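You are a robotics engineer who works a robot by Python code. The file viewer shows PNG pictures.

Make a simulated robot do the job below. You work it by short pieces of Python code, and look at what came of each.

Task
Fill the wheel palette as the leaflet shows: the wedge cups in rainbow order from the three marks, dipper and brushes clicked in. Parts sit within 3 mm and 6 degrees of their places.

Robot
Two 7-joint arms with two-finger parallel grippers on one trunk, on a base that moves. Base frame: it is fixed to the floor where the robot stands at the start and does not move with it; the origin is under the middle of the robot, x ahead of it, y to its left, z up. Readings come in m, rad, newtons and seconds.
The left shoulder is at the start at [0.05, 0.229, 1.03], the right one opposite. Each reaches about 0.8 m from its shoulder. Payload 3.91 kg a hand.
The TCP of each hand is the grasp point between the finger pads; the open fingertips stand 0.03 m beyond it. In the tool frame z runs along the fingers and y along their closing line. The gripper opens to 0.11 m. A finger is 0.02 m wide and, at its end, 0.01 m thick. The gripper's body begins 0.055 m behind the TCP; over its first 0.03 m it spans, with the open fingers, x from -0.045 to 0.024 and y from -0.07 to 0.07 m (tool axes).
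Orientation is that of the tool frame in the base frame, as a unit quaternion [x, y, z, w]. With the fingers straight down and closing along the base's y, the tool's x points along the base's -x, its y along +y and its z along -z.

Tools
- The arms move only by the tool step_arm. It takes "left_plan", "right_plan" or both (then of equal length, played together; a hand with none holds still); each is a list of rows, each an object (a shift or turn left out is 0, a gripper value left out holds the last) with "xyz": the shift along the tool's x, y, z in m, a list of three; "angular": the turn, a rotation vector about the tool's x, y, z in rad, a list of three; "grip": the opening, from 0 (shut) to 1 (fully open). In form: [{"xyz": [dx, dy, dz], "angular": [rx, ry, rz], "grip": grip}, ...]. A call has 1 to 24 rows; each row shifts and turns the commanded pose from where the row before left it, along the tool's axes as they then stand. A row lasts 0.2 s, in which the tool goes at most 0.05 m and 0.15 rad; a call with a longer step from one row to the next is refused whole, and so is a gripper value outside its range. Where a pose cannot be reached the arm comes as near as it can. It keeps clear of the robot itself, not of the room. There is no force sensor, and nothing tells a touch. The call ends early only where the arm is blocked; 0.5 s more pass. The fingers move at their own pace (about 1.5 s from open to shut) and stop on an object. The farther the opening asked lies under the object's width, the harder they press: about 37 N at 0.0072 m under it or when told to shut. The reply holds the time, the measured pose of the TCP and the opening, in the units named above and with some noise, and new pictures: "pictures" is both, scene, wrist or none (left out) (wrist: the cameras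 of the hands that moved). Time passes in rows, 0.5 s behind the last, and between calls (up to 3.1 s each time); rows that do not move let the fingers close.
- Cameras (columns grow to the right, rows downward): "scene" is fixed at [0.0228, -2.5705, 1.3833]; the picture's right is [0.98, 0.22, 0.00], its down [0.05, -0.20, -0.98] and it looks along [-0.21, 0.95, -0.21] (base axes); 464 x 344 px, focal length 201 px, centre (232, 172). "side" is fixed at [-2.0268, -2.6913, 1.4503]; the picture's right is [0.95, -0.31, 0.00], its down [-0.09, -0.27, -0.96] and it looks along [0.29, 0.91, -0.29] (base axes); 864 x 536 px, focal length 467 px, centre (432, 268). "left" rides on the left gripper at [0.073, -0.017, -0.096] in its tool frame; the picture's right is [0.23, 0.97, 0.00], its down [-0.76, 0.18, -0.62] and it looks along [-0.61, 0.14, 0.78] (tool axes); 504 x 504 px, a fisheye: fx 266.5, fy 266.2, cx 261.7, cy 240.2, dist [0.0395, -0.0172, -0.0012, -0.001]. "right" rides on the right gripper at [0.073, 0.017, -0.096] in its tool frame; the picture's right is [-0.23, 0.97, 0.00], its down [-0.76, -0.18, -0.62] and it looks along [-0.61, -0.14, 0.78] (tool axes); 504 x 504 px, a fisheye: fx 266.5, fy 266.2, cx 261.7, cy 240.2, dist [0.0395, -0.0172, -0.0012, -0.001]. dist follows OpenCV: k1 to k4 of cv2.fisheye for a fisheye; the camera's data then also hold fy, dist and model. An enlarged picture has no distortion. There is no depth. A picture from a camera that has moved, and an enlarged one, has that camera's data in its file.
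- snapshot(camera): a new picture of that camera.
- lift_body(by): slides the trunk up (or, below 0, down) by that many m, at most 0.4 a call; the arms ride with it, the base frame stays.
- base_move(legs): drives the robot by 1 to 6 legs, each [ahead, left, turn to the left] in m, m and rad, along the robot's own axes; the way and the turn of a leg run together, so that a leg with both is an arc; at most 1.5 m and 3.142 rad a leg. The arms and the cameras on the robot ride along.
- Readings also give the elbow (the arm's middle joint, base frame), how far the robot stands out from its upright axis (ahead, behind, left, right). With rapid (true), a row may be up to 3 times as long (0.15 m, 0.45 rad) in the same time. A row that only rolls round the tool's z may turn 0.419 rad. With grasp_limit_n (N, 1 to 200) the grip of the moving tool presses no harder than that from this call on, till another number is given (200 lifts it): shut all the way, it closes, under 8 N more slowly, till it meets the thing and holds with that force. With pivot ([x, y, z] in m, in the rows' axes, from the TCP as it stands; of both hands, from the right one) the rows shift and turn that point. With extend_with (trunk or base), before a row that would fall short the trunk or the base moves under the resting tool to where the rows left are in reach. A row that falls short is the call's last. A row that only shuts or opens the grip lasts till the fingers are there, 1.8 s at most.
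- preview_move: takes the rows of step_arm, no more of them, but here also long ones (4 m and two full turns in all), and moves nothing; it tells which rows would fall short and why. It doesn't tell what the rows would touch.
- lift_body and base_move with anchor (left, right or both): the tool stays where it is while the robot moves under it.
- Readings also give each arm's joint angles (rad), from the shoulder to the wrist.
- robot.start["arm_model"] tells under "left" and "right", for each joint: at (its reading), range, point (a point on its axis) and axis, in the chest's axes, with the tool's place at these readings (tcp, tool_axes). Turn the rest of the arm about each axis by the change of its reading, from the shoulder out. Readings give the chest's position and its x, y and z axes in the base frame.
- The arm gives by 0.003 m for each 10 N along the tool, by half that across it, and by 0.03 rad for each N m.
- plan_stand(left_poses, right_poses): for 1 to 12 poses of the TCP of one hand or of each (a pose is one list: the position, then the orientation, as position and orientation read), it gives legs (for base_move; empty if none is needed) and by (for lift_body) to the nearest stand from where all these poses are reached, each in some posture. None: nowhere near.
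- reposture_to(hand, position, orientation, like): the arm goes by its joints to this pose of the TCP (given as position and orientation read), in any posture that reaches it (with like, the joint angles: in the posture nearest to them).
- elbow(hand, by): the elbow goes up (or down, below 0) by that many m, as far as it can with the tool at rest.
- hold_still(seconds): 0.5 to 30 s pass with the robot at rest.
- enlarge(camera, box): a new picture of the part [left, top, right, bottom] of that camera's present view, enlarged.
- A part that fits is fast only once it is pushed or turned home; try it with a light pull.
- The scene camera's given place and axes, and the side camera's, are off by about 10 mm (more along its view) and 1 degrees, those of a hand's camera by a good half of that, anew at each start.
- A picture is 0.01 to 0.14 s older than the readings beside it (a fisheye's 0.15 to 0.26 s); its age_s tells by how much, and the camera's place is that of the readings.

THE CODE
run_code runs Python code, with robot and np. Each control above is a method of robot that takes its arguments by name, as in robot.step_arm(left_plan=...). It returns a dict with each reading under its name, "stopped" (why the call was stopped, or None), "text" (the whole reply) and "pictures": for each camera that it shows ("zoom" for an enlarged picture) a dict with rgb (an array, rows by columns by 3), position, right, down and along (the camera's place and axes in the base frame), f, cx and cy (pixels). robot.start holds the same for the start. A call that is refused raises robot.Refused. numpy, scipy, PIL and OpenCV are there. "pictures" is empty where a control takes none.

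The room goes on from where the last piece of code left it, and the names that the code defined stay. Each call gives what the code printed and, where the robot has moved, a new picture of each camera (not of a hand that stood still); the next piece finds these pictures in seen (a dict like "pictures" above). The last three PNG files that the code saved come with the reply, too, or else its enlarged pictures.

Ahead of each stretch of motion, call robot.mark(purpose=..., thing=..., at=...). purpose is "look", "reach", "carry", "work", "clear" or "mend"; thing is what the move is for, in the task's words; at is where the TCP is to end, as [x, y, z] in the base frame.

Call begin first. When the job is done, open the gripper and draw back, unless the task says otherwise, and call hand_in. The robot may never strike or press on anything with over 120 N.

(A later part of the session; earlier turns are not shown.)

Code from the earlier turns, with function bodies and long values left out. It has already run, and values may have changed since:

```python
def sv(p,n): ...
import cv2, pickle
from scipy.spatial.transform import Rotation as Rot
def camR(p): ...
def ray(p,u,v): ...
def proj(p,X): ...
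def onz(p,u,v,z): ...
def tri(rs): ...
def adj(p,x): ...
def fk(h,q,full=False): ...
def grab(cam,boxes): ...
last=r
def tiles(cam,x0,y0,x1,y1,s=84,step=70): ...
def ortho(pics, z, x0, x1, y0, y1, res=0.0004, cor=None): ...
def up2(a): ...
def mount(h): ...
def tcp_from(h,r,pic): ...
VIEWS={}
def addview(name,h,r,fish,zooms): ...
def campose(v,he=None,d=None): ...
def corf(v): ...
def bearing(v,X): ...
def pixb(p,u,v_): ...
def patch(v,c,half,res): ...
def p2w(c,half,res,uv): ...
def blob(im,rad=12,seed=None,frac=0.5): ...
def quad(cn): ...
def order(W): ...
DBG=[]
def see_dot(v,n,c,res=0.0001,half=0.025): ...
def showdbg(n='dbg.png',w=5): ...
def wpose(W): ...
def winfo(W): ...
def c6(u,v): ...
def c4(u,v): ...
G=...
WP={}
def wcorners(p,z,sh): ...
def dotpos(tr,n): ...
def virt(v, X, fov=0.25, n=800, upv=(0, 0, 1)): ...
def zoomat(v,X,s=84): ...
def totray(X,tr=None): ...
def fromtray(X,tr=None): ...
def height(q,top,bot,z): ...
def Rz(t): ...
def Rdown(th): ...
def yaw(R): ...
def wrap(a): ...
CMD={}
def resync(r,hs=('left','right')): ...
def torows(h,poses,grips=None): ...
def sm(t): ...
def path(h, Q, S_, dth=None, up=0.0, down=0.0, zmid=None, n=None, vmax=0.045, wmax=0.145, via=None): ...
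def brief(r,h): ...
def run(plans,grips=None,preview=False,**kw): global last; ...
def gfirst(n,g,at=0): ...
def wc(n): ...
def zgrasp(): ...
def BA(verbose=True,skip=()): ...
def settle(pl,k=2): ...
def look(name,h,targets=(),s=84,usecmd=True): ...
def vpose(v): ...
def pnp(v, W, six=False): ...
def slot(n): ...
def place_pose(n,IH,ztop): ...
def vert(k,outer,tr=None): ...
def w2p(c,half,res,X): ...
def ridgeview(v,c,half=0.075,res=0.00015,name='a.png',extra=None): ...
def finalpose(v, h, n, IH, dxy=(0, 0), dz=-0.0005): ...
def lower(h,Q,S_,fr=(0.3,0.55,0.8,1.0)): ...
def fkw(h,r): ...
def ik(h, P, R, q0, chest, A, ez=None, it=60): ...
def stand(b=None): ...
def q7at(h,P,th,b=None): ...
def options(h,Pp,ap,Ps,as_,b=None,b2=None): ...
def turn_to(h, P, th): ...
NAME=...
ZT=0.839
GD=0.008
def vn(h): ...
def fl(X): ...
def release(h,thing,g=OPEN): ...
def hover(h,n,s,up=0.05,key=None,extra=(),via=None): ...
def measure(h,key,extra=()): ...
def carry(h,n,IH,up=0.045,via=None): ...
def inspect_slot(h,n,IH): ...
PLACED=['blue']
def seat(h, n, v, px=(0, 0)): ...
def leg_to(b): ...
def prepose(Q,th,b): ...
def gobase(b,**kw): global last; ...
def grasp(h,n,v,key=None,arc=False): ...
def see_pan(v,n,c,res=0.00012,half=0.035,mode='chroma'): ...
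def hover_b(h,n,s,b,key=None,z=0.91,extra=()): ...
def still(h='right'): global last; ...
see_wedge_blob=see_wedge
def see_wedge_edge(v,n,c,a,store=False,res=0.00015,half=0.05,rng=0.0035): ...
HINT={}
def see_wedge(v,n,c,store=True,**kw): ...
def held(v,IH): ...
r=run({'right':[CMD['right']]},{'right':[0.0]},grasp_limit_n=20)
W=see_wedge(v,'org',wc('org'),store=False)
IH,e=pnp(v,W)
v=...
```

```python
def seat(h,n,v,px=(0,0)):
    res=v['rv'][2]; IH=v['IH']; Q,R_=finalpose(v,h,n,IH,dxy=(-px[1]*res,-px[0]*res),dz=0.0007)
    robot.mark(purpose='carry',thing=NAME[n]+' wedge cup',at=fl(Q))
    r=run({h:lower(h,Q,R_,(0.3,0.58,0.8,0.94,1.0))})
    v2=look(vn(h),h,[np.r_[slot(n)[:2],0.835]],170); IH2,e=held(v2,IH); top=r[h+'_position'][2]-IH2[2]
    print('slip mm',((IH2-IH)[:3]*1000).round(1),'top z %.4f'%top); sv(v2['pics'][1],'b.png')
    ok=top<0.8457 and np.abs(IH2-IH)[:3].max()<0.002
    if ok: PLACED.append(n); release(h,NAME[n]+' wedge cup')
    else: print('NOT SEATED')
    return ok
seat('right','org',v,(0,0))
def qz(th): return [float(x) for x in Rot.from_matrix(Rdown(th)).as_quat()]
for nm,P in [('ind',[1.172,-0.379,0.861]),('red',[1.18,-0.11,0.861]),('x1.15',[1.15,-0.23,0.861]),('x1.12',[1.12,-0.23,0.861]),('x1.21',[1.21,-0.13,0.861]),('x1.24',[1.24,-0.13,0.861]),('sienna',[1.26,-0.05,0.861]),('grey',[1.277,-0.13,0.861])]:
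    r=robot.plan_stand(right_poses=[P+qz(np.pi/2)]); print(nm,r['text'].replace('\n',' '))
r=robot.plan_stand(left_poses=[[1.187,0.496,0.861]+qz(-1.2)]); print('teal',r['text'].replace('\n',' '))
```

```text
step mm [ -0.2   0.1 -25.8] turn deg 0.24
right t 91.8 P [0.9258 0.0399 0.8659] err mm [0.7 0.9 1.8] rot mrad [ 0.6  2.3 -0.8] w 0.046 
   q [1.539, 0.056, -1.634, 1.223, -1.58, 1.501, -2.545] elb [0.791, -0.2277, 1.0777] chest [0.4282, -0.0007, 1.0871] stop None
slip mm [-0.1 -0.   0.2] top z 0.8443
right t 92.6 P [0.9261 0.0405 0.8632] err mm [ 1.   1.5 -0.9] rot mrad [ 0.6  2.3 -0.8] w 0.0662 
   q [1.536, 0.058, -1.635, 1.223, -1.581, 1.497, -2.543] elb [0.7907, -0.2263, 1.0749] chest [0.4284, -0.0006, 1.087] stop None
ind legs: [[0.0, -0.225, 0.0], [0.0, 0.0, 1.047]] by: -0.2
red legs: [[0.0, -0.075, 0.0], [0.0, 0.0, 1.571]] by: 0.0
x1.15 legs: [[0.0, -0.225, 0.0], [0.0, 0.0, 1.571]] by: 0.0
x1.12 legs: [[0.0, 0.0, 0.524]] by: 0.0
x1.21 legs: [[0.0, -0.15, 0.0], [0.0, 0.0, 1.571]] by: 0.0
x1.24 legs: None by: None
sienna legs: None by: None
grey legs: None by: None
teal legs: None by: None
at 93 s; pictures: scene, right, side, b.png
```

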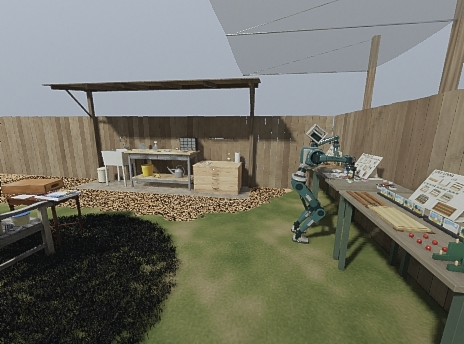

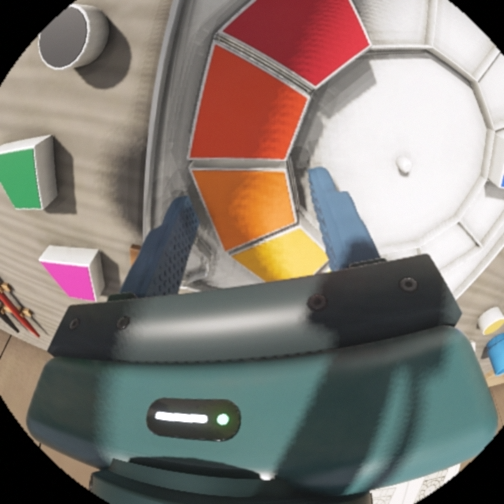

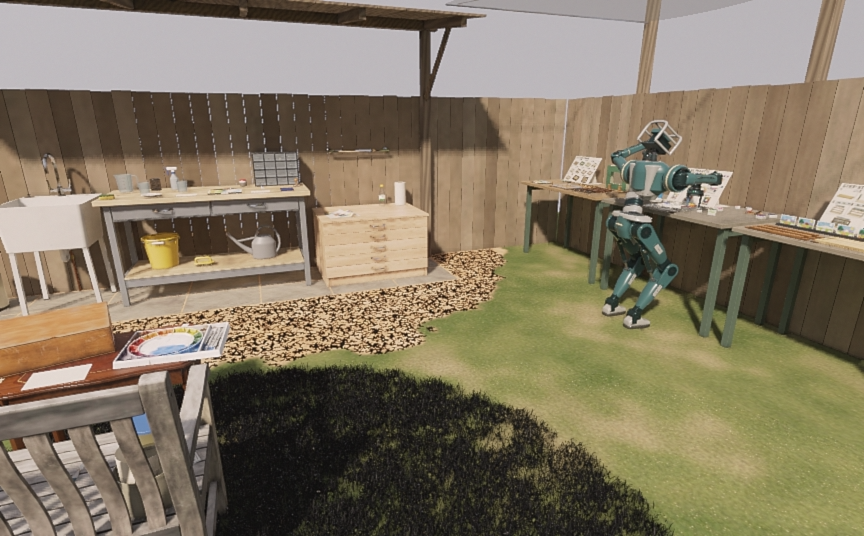

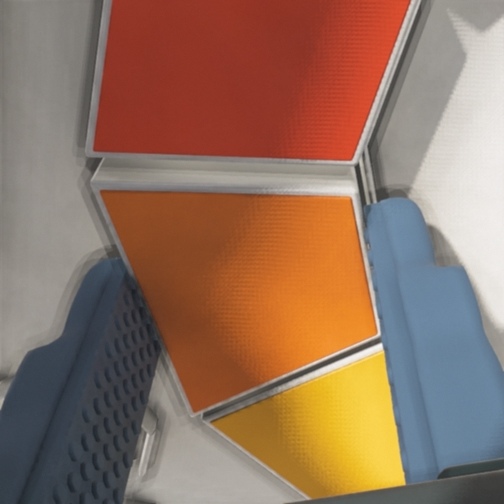

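```python
B=(0.455,-0.04,0.48)
for n in ('mag','vio','ind','ygr','gr'):
    print(n); s=slot(n); options('right',np.r_[WP[n][:2],0.87],WP[n][2],np.r_[s[:2],0.87],s[2],B)
v=hover_b('right','mag',-1,B,extra=['gr']); showdbg()
```

```text
mag
s 1 th 106 -> 123 q7 -2.54 -> 2.39 -> 3.04 total 5.58 err 0.000 0.000 q2,q4 [0.94 1.56] [0.51 2.07]
s -1 th -74 -> -57 q7 -2.54 -> -0.75 -> -0.10 total 2.44 err 0.000 0.000 q2,q4 [0.94 1.56] [0.51 2.07]
vio
s 1 th -163 -> 93 q7 -2.54 -> 0.07 -> -2.69 total 5.37 err 0.000 0.000 q2,q4 [1.53 1.41] [0.35 1.94]
s -1 th 17 -> -87 q7 -2.54 -> -3.07 -> 0.45 total 4.05 err 0.000 0.000 q2,q4 [1.53 1.41] [0.35 1.94]
ind
s 1 th -101 -> 63 q7 -2.54 -> -1.32 -> -2.24 total 2.15 err 0.000 0.000 q2,q4 [1.07 0.66] [0.23 1.75]
s -1 th 79 -> -117 q7 -2.54 -> 1.83 -> 0.90 total 5.29 err 0.000 0.000 q2,q4 [1.07 0.66] [0.23 1.75]
ygr
s 1 th -139 -> -57 q7 -2.54 -> 0.65 -> -0.67 total 4.52 err 0.000 0.000 q2,q4 [1.51 2.4 ] [0.25 1.25]
s -1 th 41 -> 123 q7 -2.54 -> -2.49 -> 2.47 total 5.01 err 0.000 0.000 q2,q4 [1.51 2.4 ] [0.25 1.25]
gr
s 1 th 106 -> -27 q7 -2.54 -> 2.61 -> -1.11 total 8.86 err 0.000 0.000 q2,q4 [1.17 1.99] [0.15 1.23]
s -1 th -74 -> 153 q7 -2.54 -> -0.54 -> 2.03 total 4.57 err 0.000 0.000 q2,q4 [1.17 1.99] [0.15 1.23]
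19 rows every row is in reach
right t 96.9 P [ 0.9339 -0.3106  0.9079] err mm [ 1.7  0.4 -2.1] rot mrad [ 2.8 -0.3  0.7] w 0.0662 
   q [1.688, 0.939, -1.682, 1.559, -1.499, 1.552, -0.756] elb [0.677, -0.4684, 1.0984] chest [0.4307, -0.0005, 1.0812] stop None
base [0.454, -0.0398, 1.0796] [0.4583, -0.039, 0.468] None R [1.0456, -0.0825, 0.9068] L [0.6071, 0.5514, 1.0997]
mag (array([ 1.0453, -0.083 ,  0.8386]), np.float64(-164.1), array([53.4, 30.3, 43.2])) shift mm [ 0.  -1.2]
BA 38.9 667 ztop 0.8387 zin 0.8432 tray [0.8749 0.1153 0.0485 0.8225 0.091 ] bad {} d [ 0.1  0.3  0.1 -0.2  0.9  0.2]
at 99 s; pictures: scene, right, left, side, dbg.png
```

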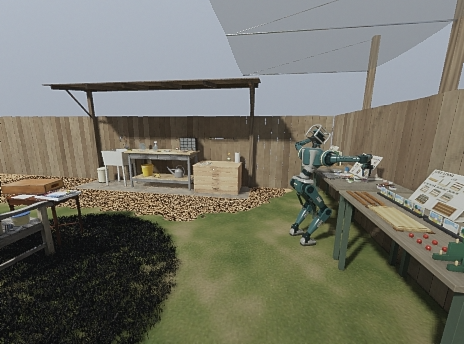

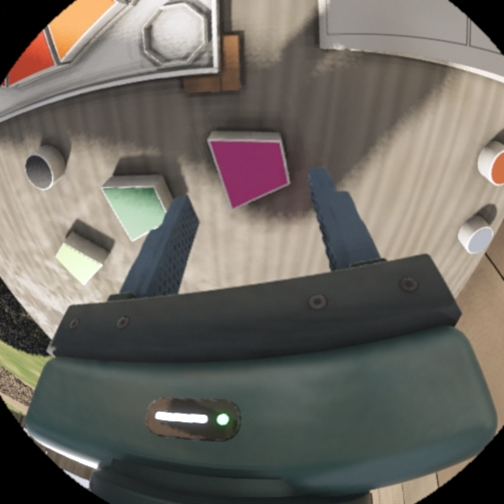

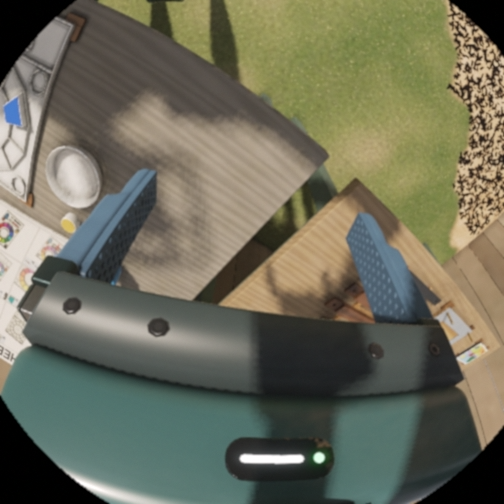

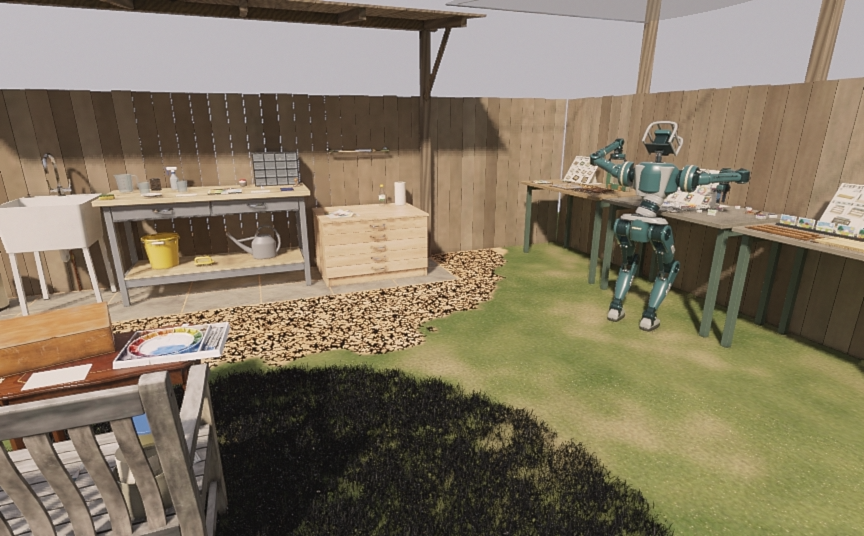

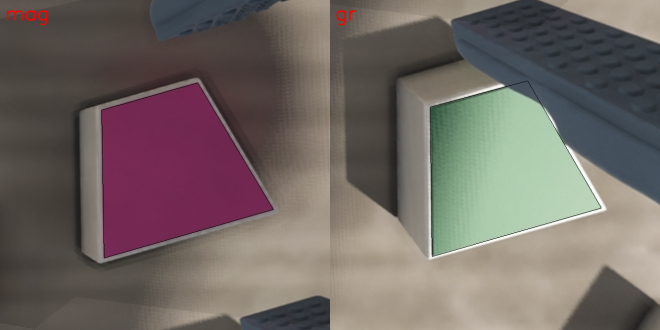

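```python
VPK=v; zoomat(v,onz(corf(v)(v['pics'][0]),175,32,0.83),100)
IH=grasp('right','mag',v,arc=True); DBG.clear()
if IH is not None: v=carry('right','mag',IH)
```

```text
grasp at [ 1.0455 -0.083   0.8602]
6 rows every row is in reach
right t 100.2 P [ 1.0462 -0.0809  0.8624] err mm [0.7 2.1 2.2] rot mrad [5.6 0.8 3.3] w 0.0662 
   q [1.59, 0.932, -1.712, 1.55, -1.553, 1.443, -0.759] elb [0.8906, -0.3361, 1.089] chest [0.4538, -0.0396, 1.0871] stop None
right t 101.6 P [ 1.045  -0.0816  0.8619] err mm [-0.5  1.4  1.7] rot mrad [5.6 0.8 3.3] w 0.046 
   q [1.59, 0.934, -1.712, 1.552, -1.555, 1.443, -0.756] elb [0.8904, -0.3383, 1.0899] chest [0.4537, -0.0395, 1.0871] stop None
in hand [ 0.0005  0.0002  0.0221 -1.57  ] 0.6
right t 104.1 P [0.7976 0.0671 0.893 ] err mm [-0.7  1.8  1.9] rot mrad [ 7.2  0.6 -2.1] w 0.046 
   q [1.656, 0.513, -1.674, 2.075, -1.536, 1.477, -0.105] elb [0.9134, -0.2101, 1.1103] chest [0.4538, -0.0396, 1.0867] stop None
in hand [ 0.0006  0.0002  0.022  -1.5715] 0.99
 saw yel (array([0.964 , 0.1206, 0.8432]), np.float64(2.5), array([53.2, 30. , 43.2])) off mm [-2.2  0.9]
BA 40.6 685 ztop 0.8385 zin 0.8428 tray [0.875  0.1153 0.0484 0.8224 0.0911] bad {} d [ 0.1 -0.5 -0.2  0.7 -0.2  0.6]
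at 105 s; pictures: scene, right, side, a.png
```

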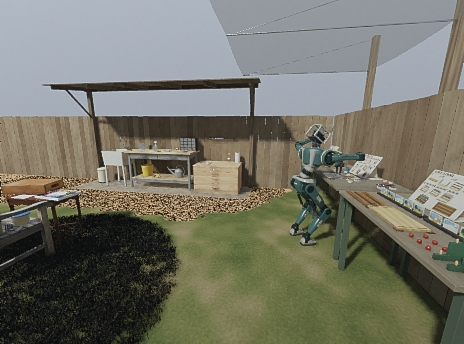

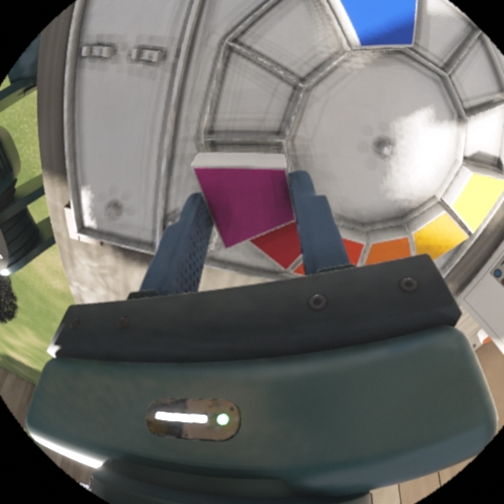

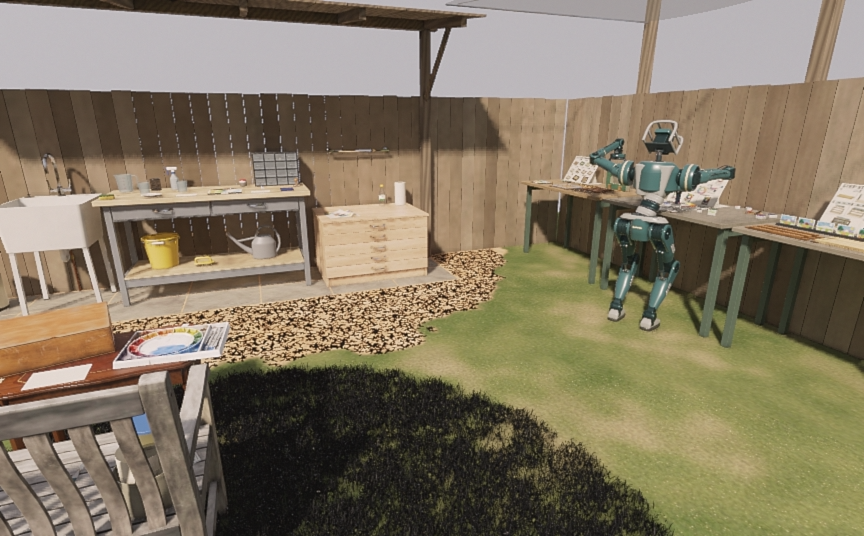

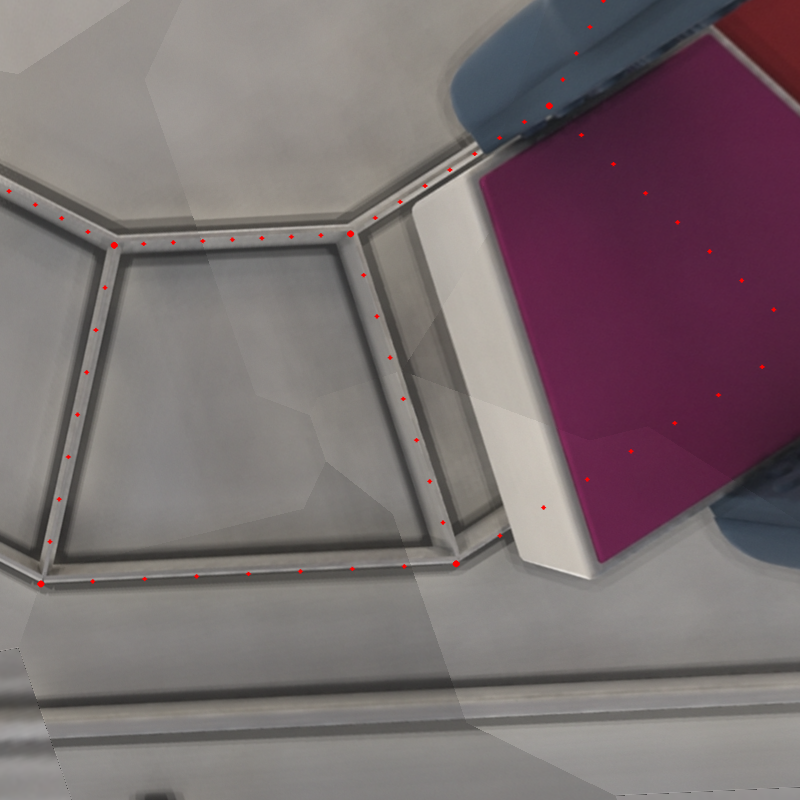

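```python
VCL=v; cf=corf(v)(v['pics'][0])
for uv in [(97,52),(148,55),(115,208),(385,146)]: zoomat(v,onz(cf,*uv,0.83),70)
if seat('right','mag',v,(3,-4)):
    v=hover('right','ind',1,extra=['vio']); showdbg()
```

```text
step mm [  0.6  -1.3 -29.6] turn deg 0.24
right t 105.8 P [0.7975 0.0661 0.8657] err mm [-1.2  1.6  3.8] rot mrad [5.  0.4 4.2] w 0.046 
   q [1.606, 0.515, -1.716, 2.072, -1.607, 1.438, -0.11] elb [0.9152, -0.2084, 1.0928] chest [0.4535, -0.0394, 1.0868] stop None
slip mm [-0.1  0.   0.1] top z 0.8436
right t 106.6 P [0.7983 0.0647 0.8636] err mm [-0.4  0.2  1.7] rot mrad [3.3 1.4 4.2] w 0.0658 
   q [1.602, 0.513, -1.719, 2.072, -1.613, 1.436, -0.11] elb [0.9189, -0.2086, 1.0909] chest [0.4538, -0.0396, 1.0867] stop None
right t 110.5 P [ 1.1717 -0.3804  0.8914] err mm [-0.6 -0.5  2.4] rot mrad [-1.3  1.5  5.9] w 0.0658 
   q [1.557, 1.073, -1.609, 0.648, -1.532, 1.539, -1.325] elb [0.8711, -0.3767, 1.0901] chest [0.4546, -0.0403, 1.0927] stop None
ind (array([ 1.1719, -0.3805,  0.8385]), np.float64(-11.2), array([54.1, 30.5, 43.7])) shift mm [-0.4 -0.5]
BA 42.9 715 ztop 0.8386 zin 0.8428 tray [0.875  0.1153 0.0481 0.8224 0.0911] bad {} d [ 0.   0.   0.   0.1  0.2 -0.4]
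at 111 s; pictures: scene, right, side, b.png, dbg.png
```

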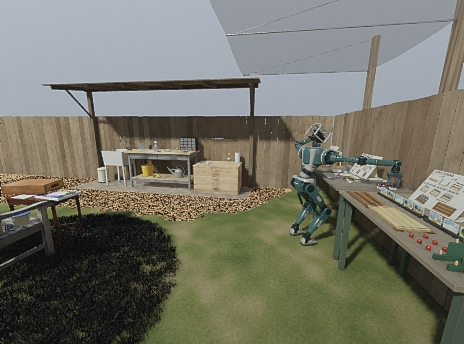

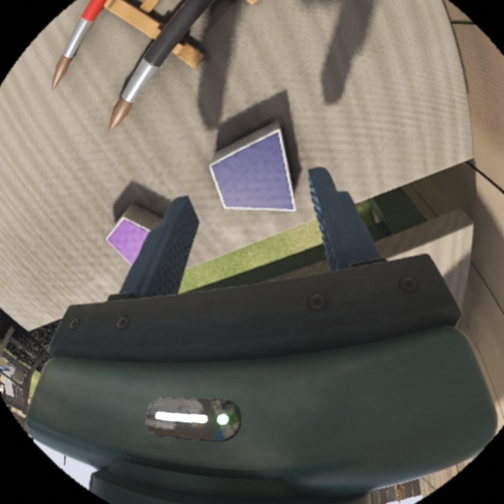

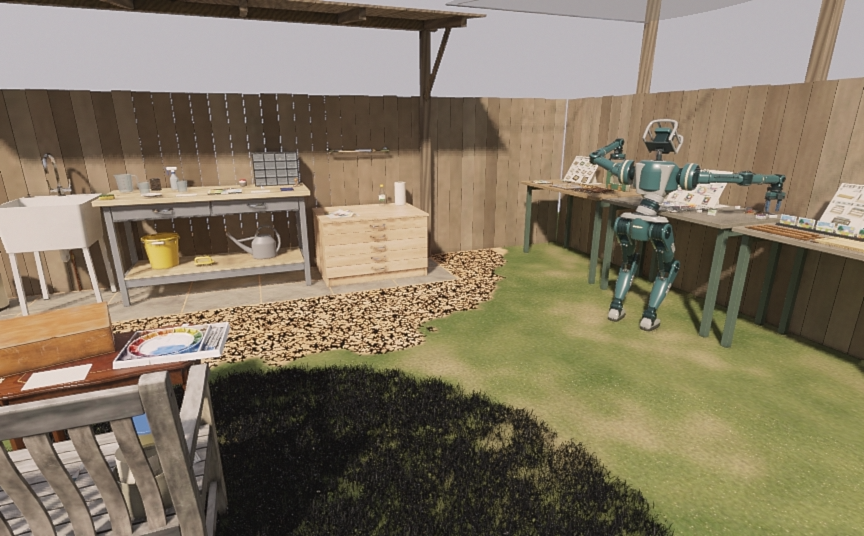

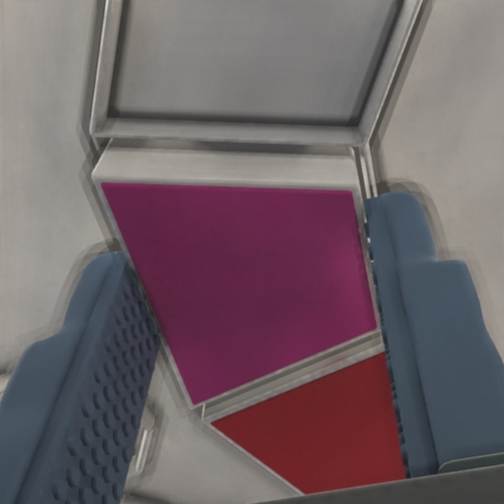

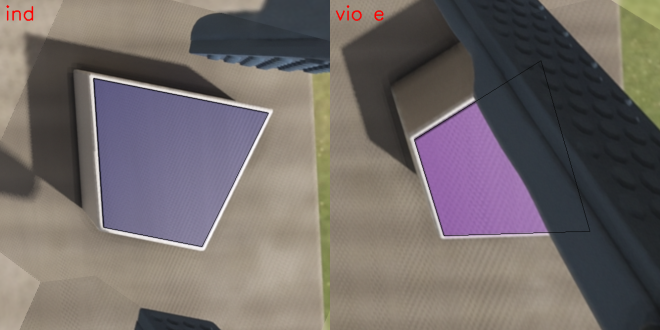

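```python
v['obs'].pop('vio',None); VBR=v; cf=corf(v)(v['pics'][0])
for uv in [(65,65),(125,105),(165,45),(110,20)]: zoomat(v,onz(cf,*uv,0.835),90)
IH=grasp('right','ind',v); DBG.clear()
if IH is not None: v=carry('right','ind',IH)
```

```text
grasp at [ 1.1724 -0.38    0.8604]
right t 112.1 P [ 1.1714 -0.3795  0.8616] err mm [-1.   0.5  1.2] rot mrad [-0.2  3.4 -2.2] w 0.0658 
   q [1.489, 1.058, -1.604, 0.623, -1.51, 1.48, -1.326] elb [0.874, -0.3738, 1.0795] chest [0.4546, -0.0403, 1.0927] stop None
right t 113.5 P [ 1.1714 -0.3796  0.8615] err mm [-1.   0.4  1.1] rot mrad [-0.5  0.6 -2.2] w 0.0457 
   q [1.489, 1.058, -1.604, 0.625, -1.51, 1.48, -1.326] elb [0.8751, -0.373, 1.0785] chest [0.4547, -0.0403, 1.0927] stop None
in hand [0.0005 0.0001 0.0216 1.5714] 1.53
right t 118.5 P [0.7956 0.1594 0.8924] err mm [1.5 1.9 1.8] rot mrad [-1.   1.7 -3.6] w 0.0457 
   q [1.555, 0.229, -1.595, 1.742, -1.588, 1.545, -2.239] elb [0.8969, -0.1255, 1.0924] chest [0.4534, -0.0387, 1.0954] stop None
in hand [-0.0001 -0.      0.0228  1.5699] 0.7
 saw org (array([0.9247, 0.0395, 0.8428]), np.float64(-57.2), array([53.4, 30.1, 43.5])) off mm [0.3 1. ]
 saw mag (array([0.7986, 0.0659, 0.8428]), np.float64(-147.1), array([53.5, 30.2, 43.3])) off mm [ 0.4 -0. ]
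BA 41.6 733 ztop 0.8386 zin 0.8427 tray [0.875  0.1153 0.0482 0.8224 0.0911] bad {} d [ 0.  -0.   0.   0.   0.   0.1]
at 119 s; pictures: scene, right, side, a.png
```

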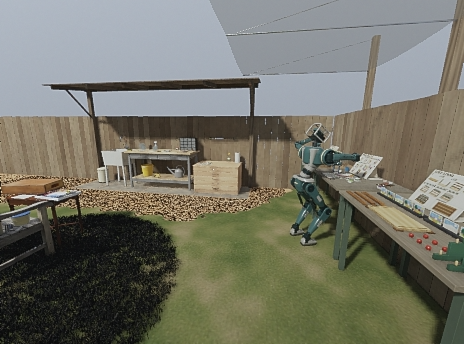

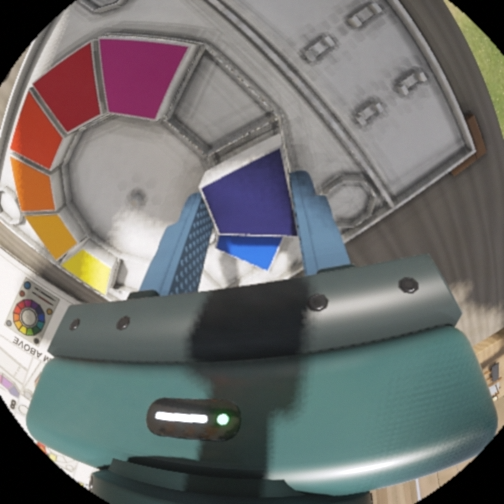

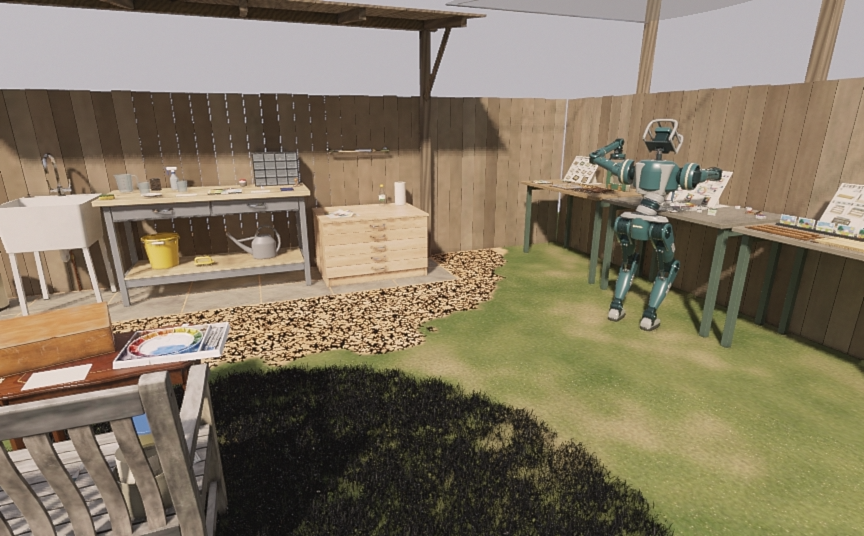

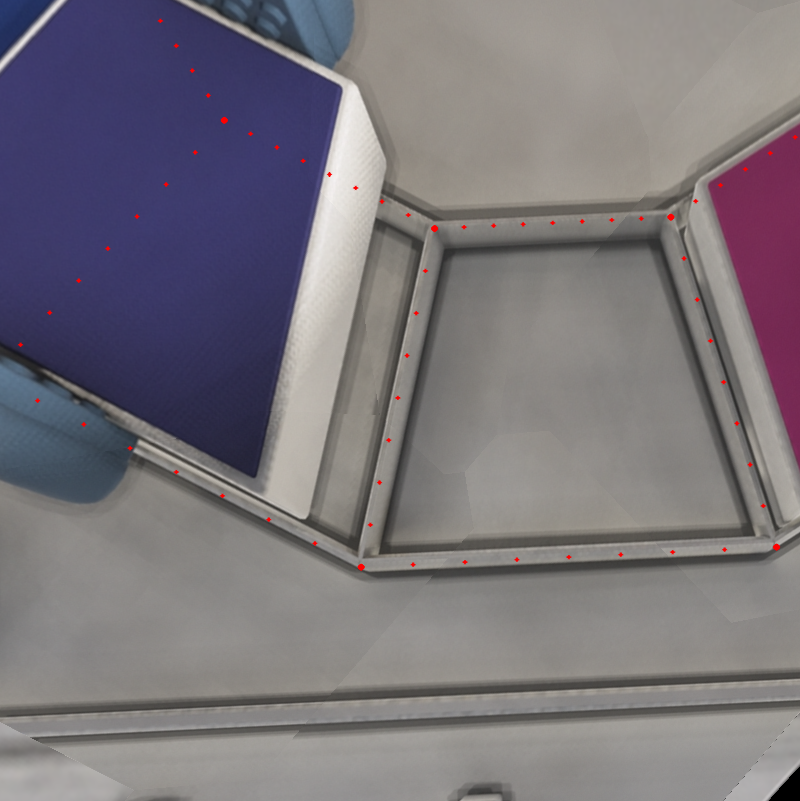

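```python
VCL2=v; cf=corf(v)(v['pics'][0])
for uv in [(318,47),(368,112),(411,81),(365,20),(350,200),(137,196)]: zoomat(v,onz(cf,*uv,0.83),70)
if seat('right','ind',v,(1.5,-4)):
    w=WP['vio']
    for off in (0,4,6):
        th=w[2]+np.pi/2-np.radians(off); Q=np.r_[w[:2],ZT+0.05]; print(off,q7at('right',Q,th),q7at('right',Q-[0,0,0.028],th)[0][6])
        pl=path('right',Q,Rdown(th),up=0.05,down=0.02); pl.append((Q-[0,0,0.028],Rdown(th))); run({'right':pl},preview=True)
```

```text
step mm [ -0.8  -1.4 -27.8] turn deg 0.41
right t 120.2 P [0.7945 0.1569 0.8653] err mm [0.7 0.3 1.9] rot mrad [ 0.5  1.9 -2. ] w 0.0457 
   q [1.511, 0.23, -1.634, 1.74, -1.639, 1.504, -2.246] elb [0.8984, -0.1227, 1.0743] chest [0.4533, -0.0387, 1.0954] stop None
slip mm [ 0.  -0.  -0.1] top z 0.8425
right t 121.0 P [0.7945 0.1578 0.8637] err mm [0.7 1.2 0.3] rot mrad [-0.2 -0.8 -2. ] w 0.066 
   q [1.511, 0.229, -1.637, 1.74, -1.642, 1.503, -2.246] elb [0.897, -0.1244, 1.0763] chest [0.4534, -0.0386, 1.0954] stop None
0 (array([ 1.6402,  1.5235, -1.6966,  1.4005, -1.558 ,  1.5158, -3.0787]), np.float64(4.8981419000432e-08)) -3.081099280355357
18 rows right hand would fall short: row 16 (row 16: joint 7 at its end (1 is at the shoulder); short by 0.022 m and 0.017 rad; another posture of the arm reaches the last pose; with extend_with the robot looks for a place from which the rows are in reach)
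4 (array([ 1.6403,  1.5235, -1.6967,  1.4005, -1.558 ,  1.5158, -3.0089]), np.float64(4.85767528793605e-08)) -3.01129706631276
18 rows every row is in reach
6 (array([ 1.6403,  1.5235, -1.6967,  1.4004, -1.5579,  1.5158, -2.974 ]), np.float64(4.844156394707596e-08)) -2.9763963515340803
18 rows every row is in reach
at 121 s; pictures: scene, right, side, b.png
```

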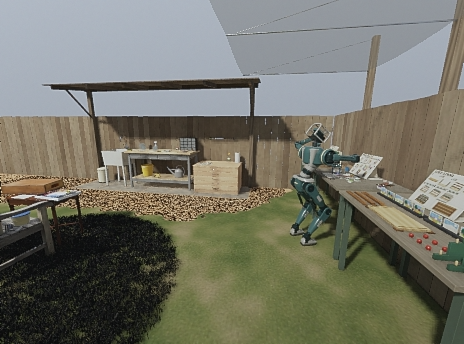

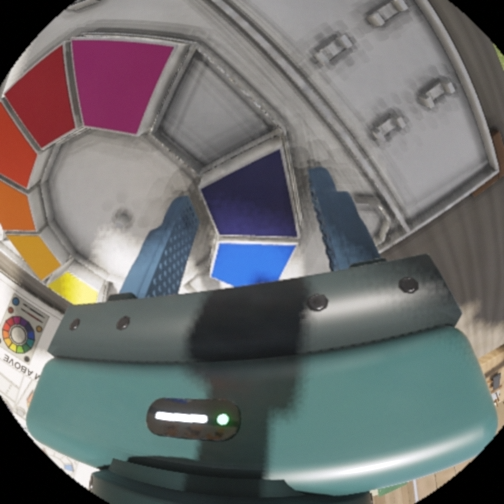

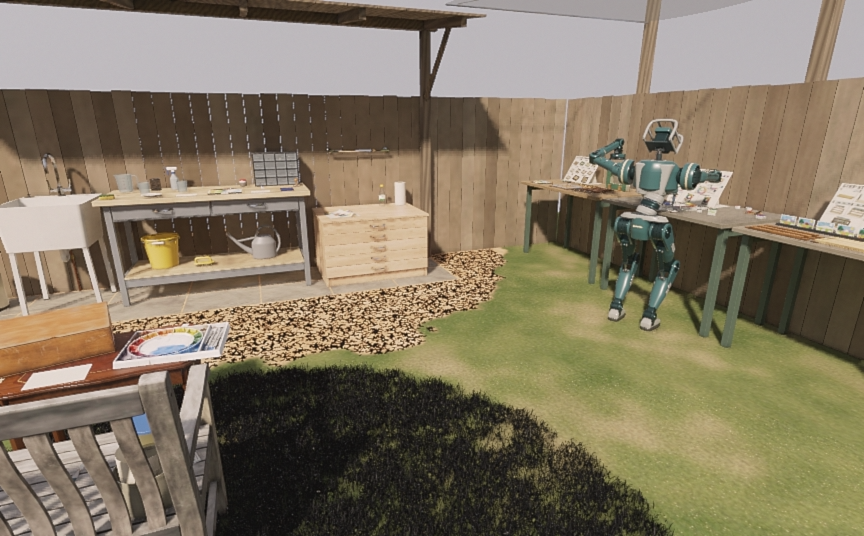

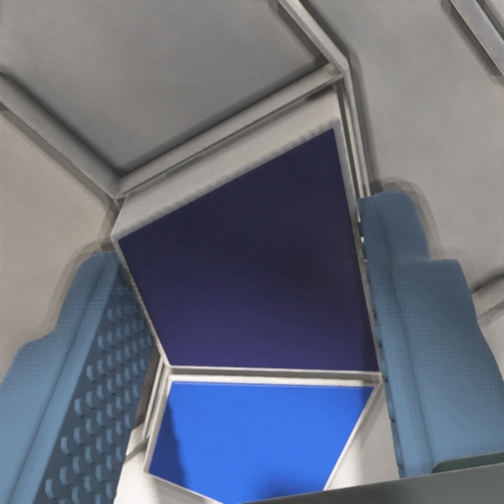

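```python
w=WP['vio']; th=w[2]+np.pi/2-np.radians(5); Q=np.r_[w[:2],ZT+0.05]
pl=path('right',Q,Rdown(th),up=0.05,down=0.02)
robot.mark(purpose='reach',thing='violet wedge cup',at=fl(Q-[0,0,0.028]))
run({'right':pl}); still(); v=measure('right','vio')
if v is not None:
    P,R=vpose(v); w=WP['vio']; Q=CMD['right'][0]+np.r_[w[:2],G['ztop']-GD+0.03]-P
    r=run({'right':lower('right',Q,CMD['right'][1],(0.3,0.7,0.93,1.0))})
    v=look(vn('right'),'right',[wc('vio')],170); W=see_wedge(v,'vio',wc('vio'),store=False)
    if W is not None and np.linalg.norm(W.mean(0)[:2]-w[:2])<0.004 and r['right_position'][2]-Q[2]<0.004:
        r=run({'right':[CMD['right']]},{'right':[0.0]},grasp_limit_n=20)
        v=look(vn('right'),'right',[wc('vio')],170); W=see_wedge(v,'vio',wc('vio'),store=False); IH,e=pnp(v,W); print(IH,e,pnp(v,W,True)); sv(v['pics'][1],'a.png')
showdbg()
```

```text
right t 124.8 P [ 1.0651 -0.392   0.8911] err mm [ 0.9 -0.8  2.1] rot mrad [-0.4  4.   0.8] w 0.066 
   q [1.454, 1.525, -1.487, 1.405, -1.569, 1.543, -2.99] elb [0.7743, -0.4815, 1.0918] chest [0.4546, -0.0404, 1.0919] stop None
vio (array([ 1.0651, -0.3917,  0.8386]), np.float64(-73.0), array([53.6, 30.4, 43.4])) shift mm [ 0.9 -0.4]
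BA 42.3 751 ztop 0.8387 zin 0.8428 tray [0.875  0.1153 0.0484 0.8225 0.0911] bad {} d [ 0.1  0.1 -0.1 -0.5  0.2 -0.2]
right t 126.3 P [ 1.064  -0.3902  0.8621] err mm [-1.2  0.8  1.6] rot mrad [-0.4  4.2 -2.2] w 0.066 
   q [1.398, 1.513, -1.517, 1.393, -1.559, 1.457, -2.986] elb [0.777, -0.4769, 1.0881] chest [0.4547, -0.0404, 1.0919] stop None
right t 127.8 P [ 1.0641 -0.3901  0.8622] err mm [-1.1  0.9  1.7] rot mrad [ 0.4 -3.8 -2.2] w 0.0469 
   q [1.396, 1.518, -1.517, 1.4, -1.559, 1.447, -2.985] elb [0.778, -0.4738, 1.0831] chest [0.4547, -0.0404, 1.0919] stop None
[-0.0001  0.0001  0.0223 -1.5095] 0.5384086354026929 (array([-0.    ,  0.0001,  0.0222, -1.5082, -0.0063,  0.0033]), np.float64(0.3356755085168195))
at 128 s; pictures: scene, right, side, a.png, dbg.png
```

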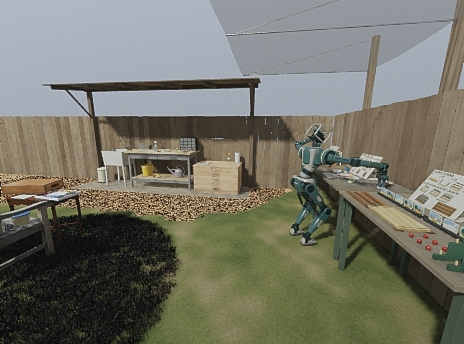

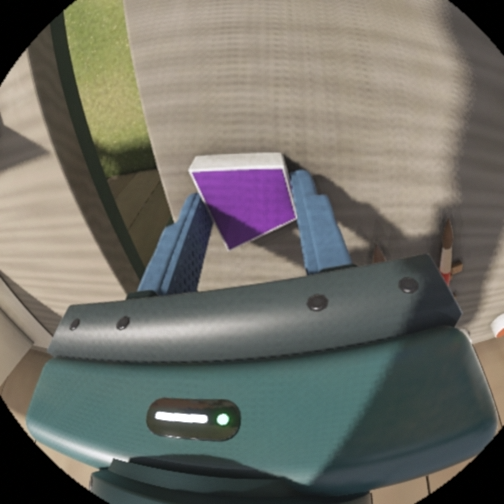

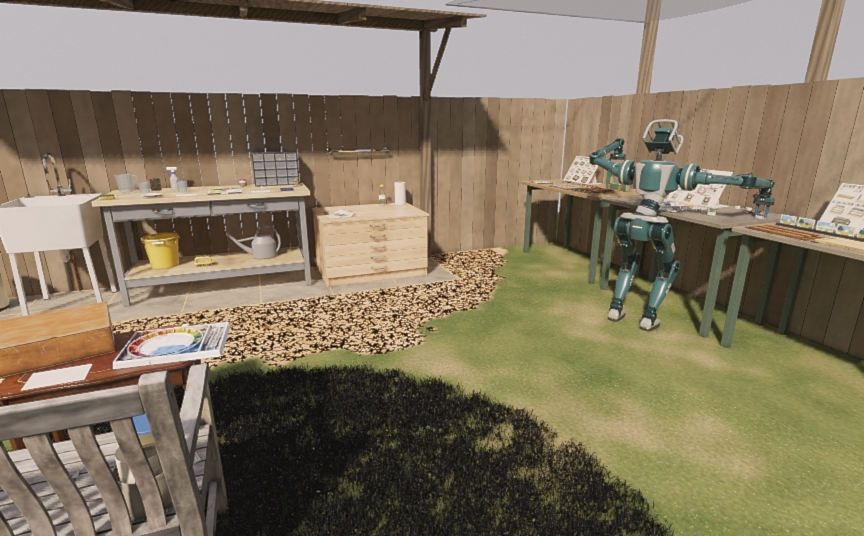

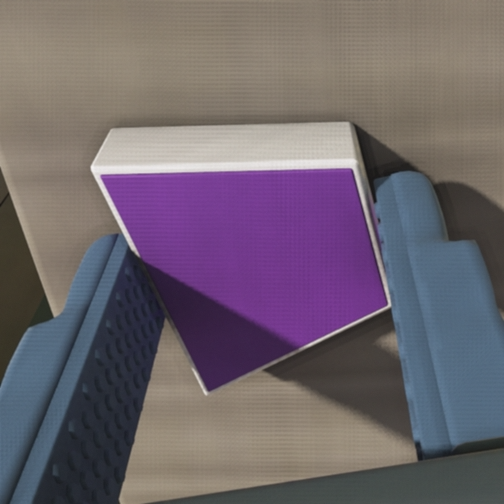

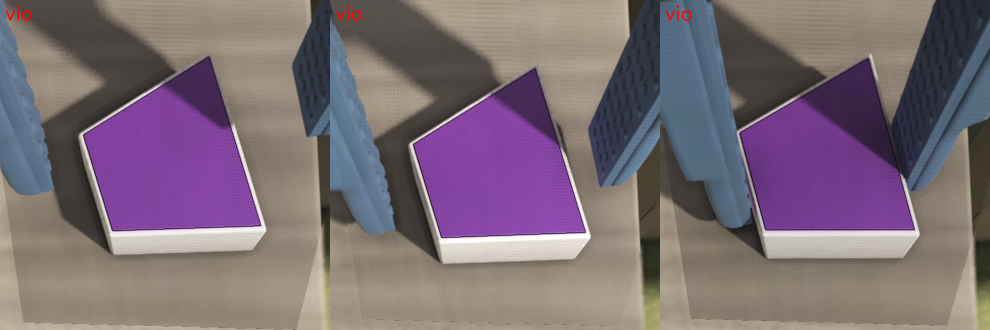

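```python
v=carry('right','vio',IH)
```

```text
right t 131.7 P [0.784  0.1131 0.8926] err mm [0.3 2.1 1.3] rot mrad [-1.4 -1.4 -1.2] w 0.0469 
   q [1.513, 0.349, -1.524, 1.943, -1.613, 1.618, 0.511] elb [0.9113, -0.1585, 1.0722] chest [0.4544, -0.0403, 1.0853] stop None
in hand [ 0.0004  0.0002  0.0215 -1.5123] 0.8
 saw blue (array([0.827 , 0.1914, 0.8428]), np.float64(122.8), array([53.7, 30.5, 43.5])) off mm [ 1.4 -0.7]
 saw ind (array([0.7953, 0.1569, 0.8428]), np.float64(152.9), array([53.5, 30.1, 43.3])) off mm [ 1.6 -0.2]
BA 42.9 781 ztop 0.8387 zin 0.8428 tray [0.875  0.1153 0.0483 0.8225 0.0911] bad {} d [-0.1  0.   0.   0.1 -0.3 -0. ]
at 132 s; pictures: scene, right, side, a.png
```

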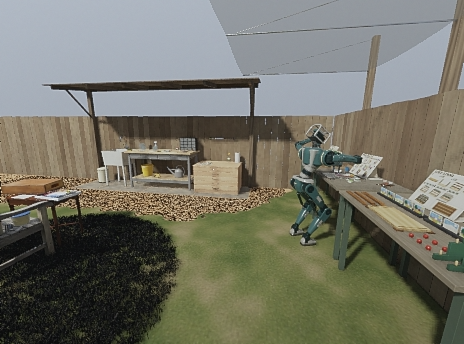

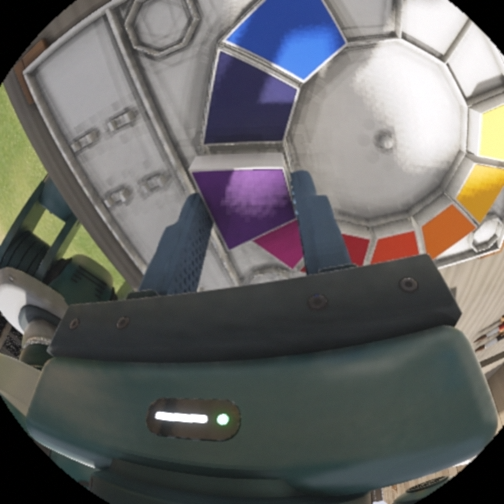

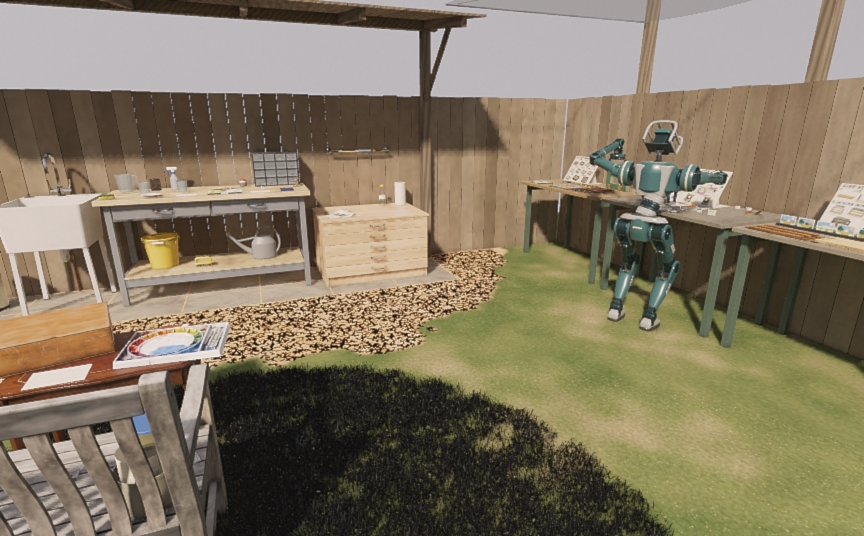

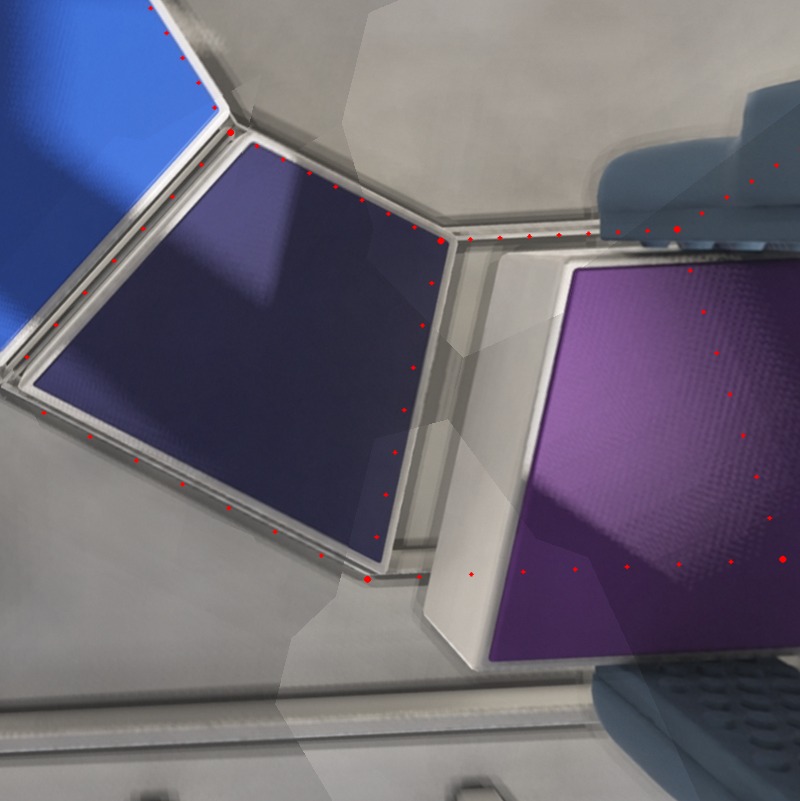

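```python
VCL3=v; cf=corf(v)(v['pics'][0])
for uv in [(121,118),(84,140),(152,183),(117,196),(160,28)]: zoomat(v,onz(cf,*uv,0.83),70)
if seat('right','vio',v,(4,-7)):
    v=hover('right','ygr',1); showdbg()
```

```text
step mm [  0.8  -1.8 -28.9] turn deg 0.06
right t 133.5 P [0.7844 0.1113 0.8644] err mm [-0.1  1.6  1.6] rot mrad [ 6.1 -2.4  7.2] w 0.0466 
   q [1.466, 0.361, -1.566, 1.946, -1.679, 1.574, 0.499] elb [0.9066, -0.1655, 1.0542] chest [0.4542, -0.0402, 1.0854] stop None
slip mm [-0.  -0.   0.4] top z 0.8425
right t 134.3 P [0.7837 0.1109 0.8631] err mm [-0.8  1.2  0.3] rot mrad [ 3.2 -2.4 -2.7] w 0.0664 
   q [1.463, 0.363, -1.569, 1.95, -1.684, 1.573, 0.508] elb [0.9075, -0.1664, 1.0527] chest [0.4545, -0.0404, 1.0853] stop None
right t 136.9 P [ 0.8617 -0.186   0.8879] err mm [ 1.4  0.2 -1.1] rot mrad [ 0.7 -1.9  3.8] w 0.0664 
   q [1.395, 1.515, -1.426, 2.402, -1.604, 1.557, 0.644] elb [0.7798, -0.476, 1.0797] chest [0.4545, -0.0403, 1.0853] stop None
ygr (array([ 0.8603, -0.1857,  0.8387]), np.float64(-48.6), array([53.9, 30.6, 43.8])) shift mm [-0.1  0.5]
BA 44.1 799 ztop 0.8387 zin 0.8428 tray [0.875  0.1153 0.0483 0.8225 0.0911] bad {} d [-0.1 -0.1 -0.2 -0.2 -0.5 -0.5]
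at 137 s; pictures: scene, right, side, b.png, dbg.png
```

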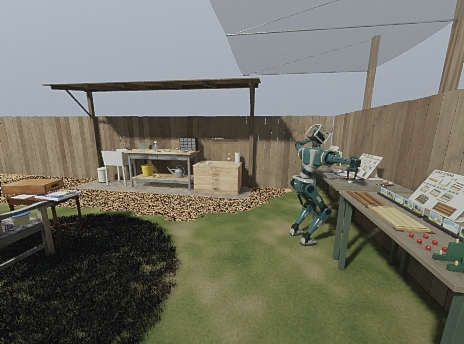

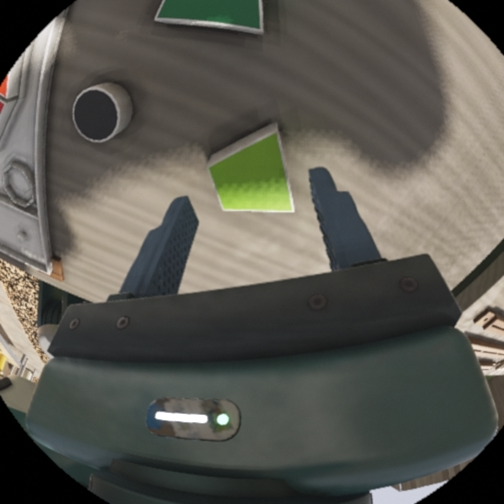

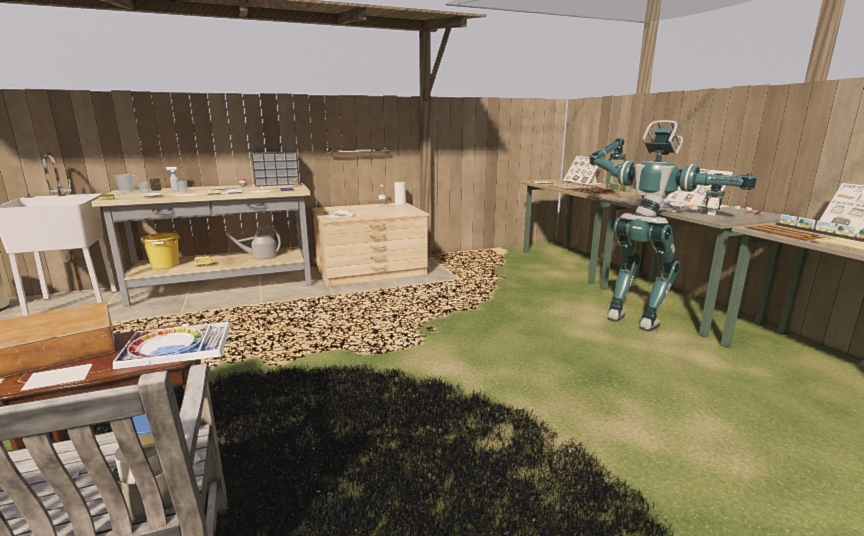

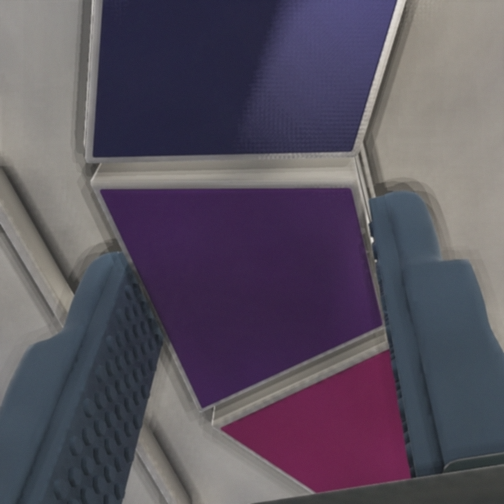

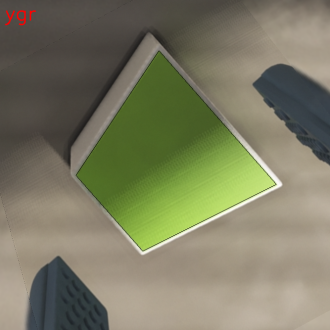

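```python
IH=grasp('right','ygr',v); DBG.clear()
if IH is not None: v=carry('right','ygr',IH)
```

```text
grasp at [ 0.8604 -0.1856  0.8615]
right t 138.7 P [ 0.861 -0.185  0.862] err mm [0.6 0.6 0.5] rot mrad [-0.8 -1.8  5.5] w 0.0664 
   q [1.33, 1.503, -1.471, 2.395, -1.689, 1.489, 0.653] elb [0.783, -0.4744, 1.078] chest [0.4545, -0.0403, 1.0853] stop None
right t 140.0 P [ 0.861  -0.1851  0.8619] err mm [0.6 0.5 0.4] rot mrad [-0.8 -1.8 -5.3] w 0.0459 
   q [1.33, 1.503, -1.47, 2.395, -1.689, 1.489, 0.66] elb [0.783, -0.4744, 1.078] chest [0.4545, -0.0403, 1.0853] stop None
in hand [0.0001 0.0002 0.0218 1.5765] 1.21
right t 143.1 P [0.9524 0.1648 0.8914] err mm [0.7 0.3 0.6] rot mrad [0.  0.  1.3] w 0.0459 
   q [1.51, 0.26, -1.491, 1.255, -1.648, 1.611, -0.668] elb [0.9042, -0.1364, 1.0724] chest [0.4544, -0.0393, 1.088] stop None
in hand [0.0002 0.0002 0.0217 1.5756] 0.81
 saw vio (array([0.785 , 0.112 , 0.8428]), np.float64(-178.3), array([53.5, 30.1, 43.5])) off mm [1.1 1. ]
BA 44.2 817 ztop 0.8387 zin 0.8427 tray [0.875  0.1153 0.0483 0.8225 0.0911] bad {} d [-0. -0. -0. -0.  0.  0.]
at 144 s; pictures: scene, right, side, a.png
```

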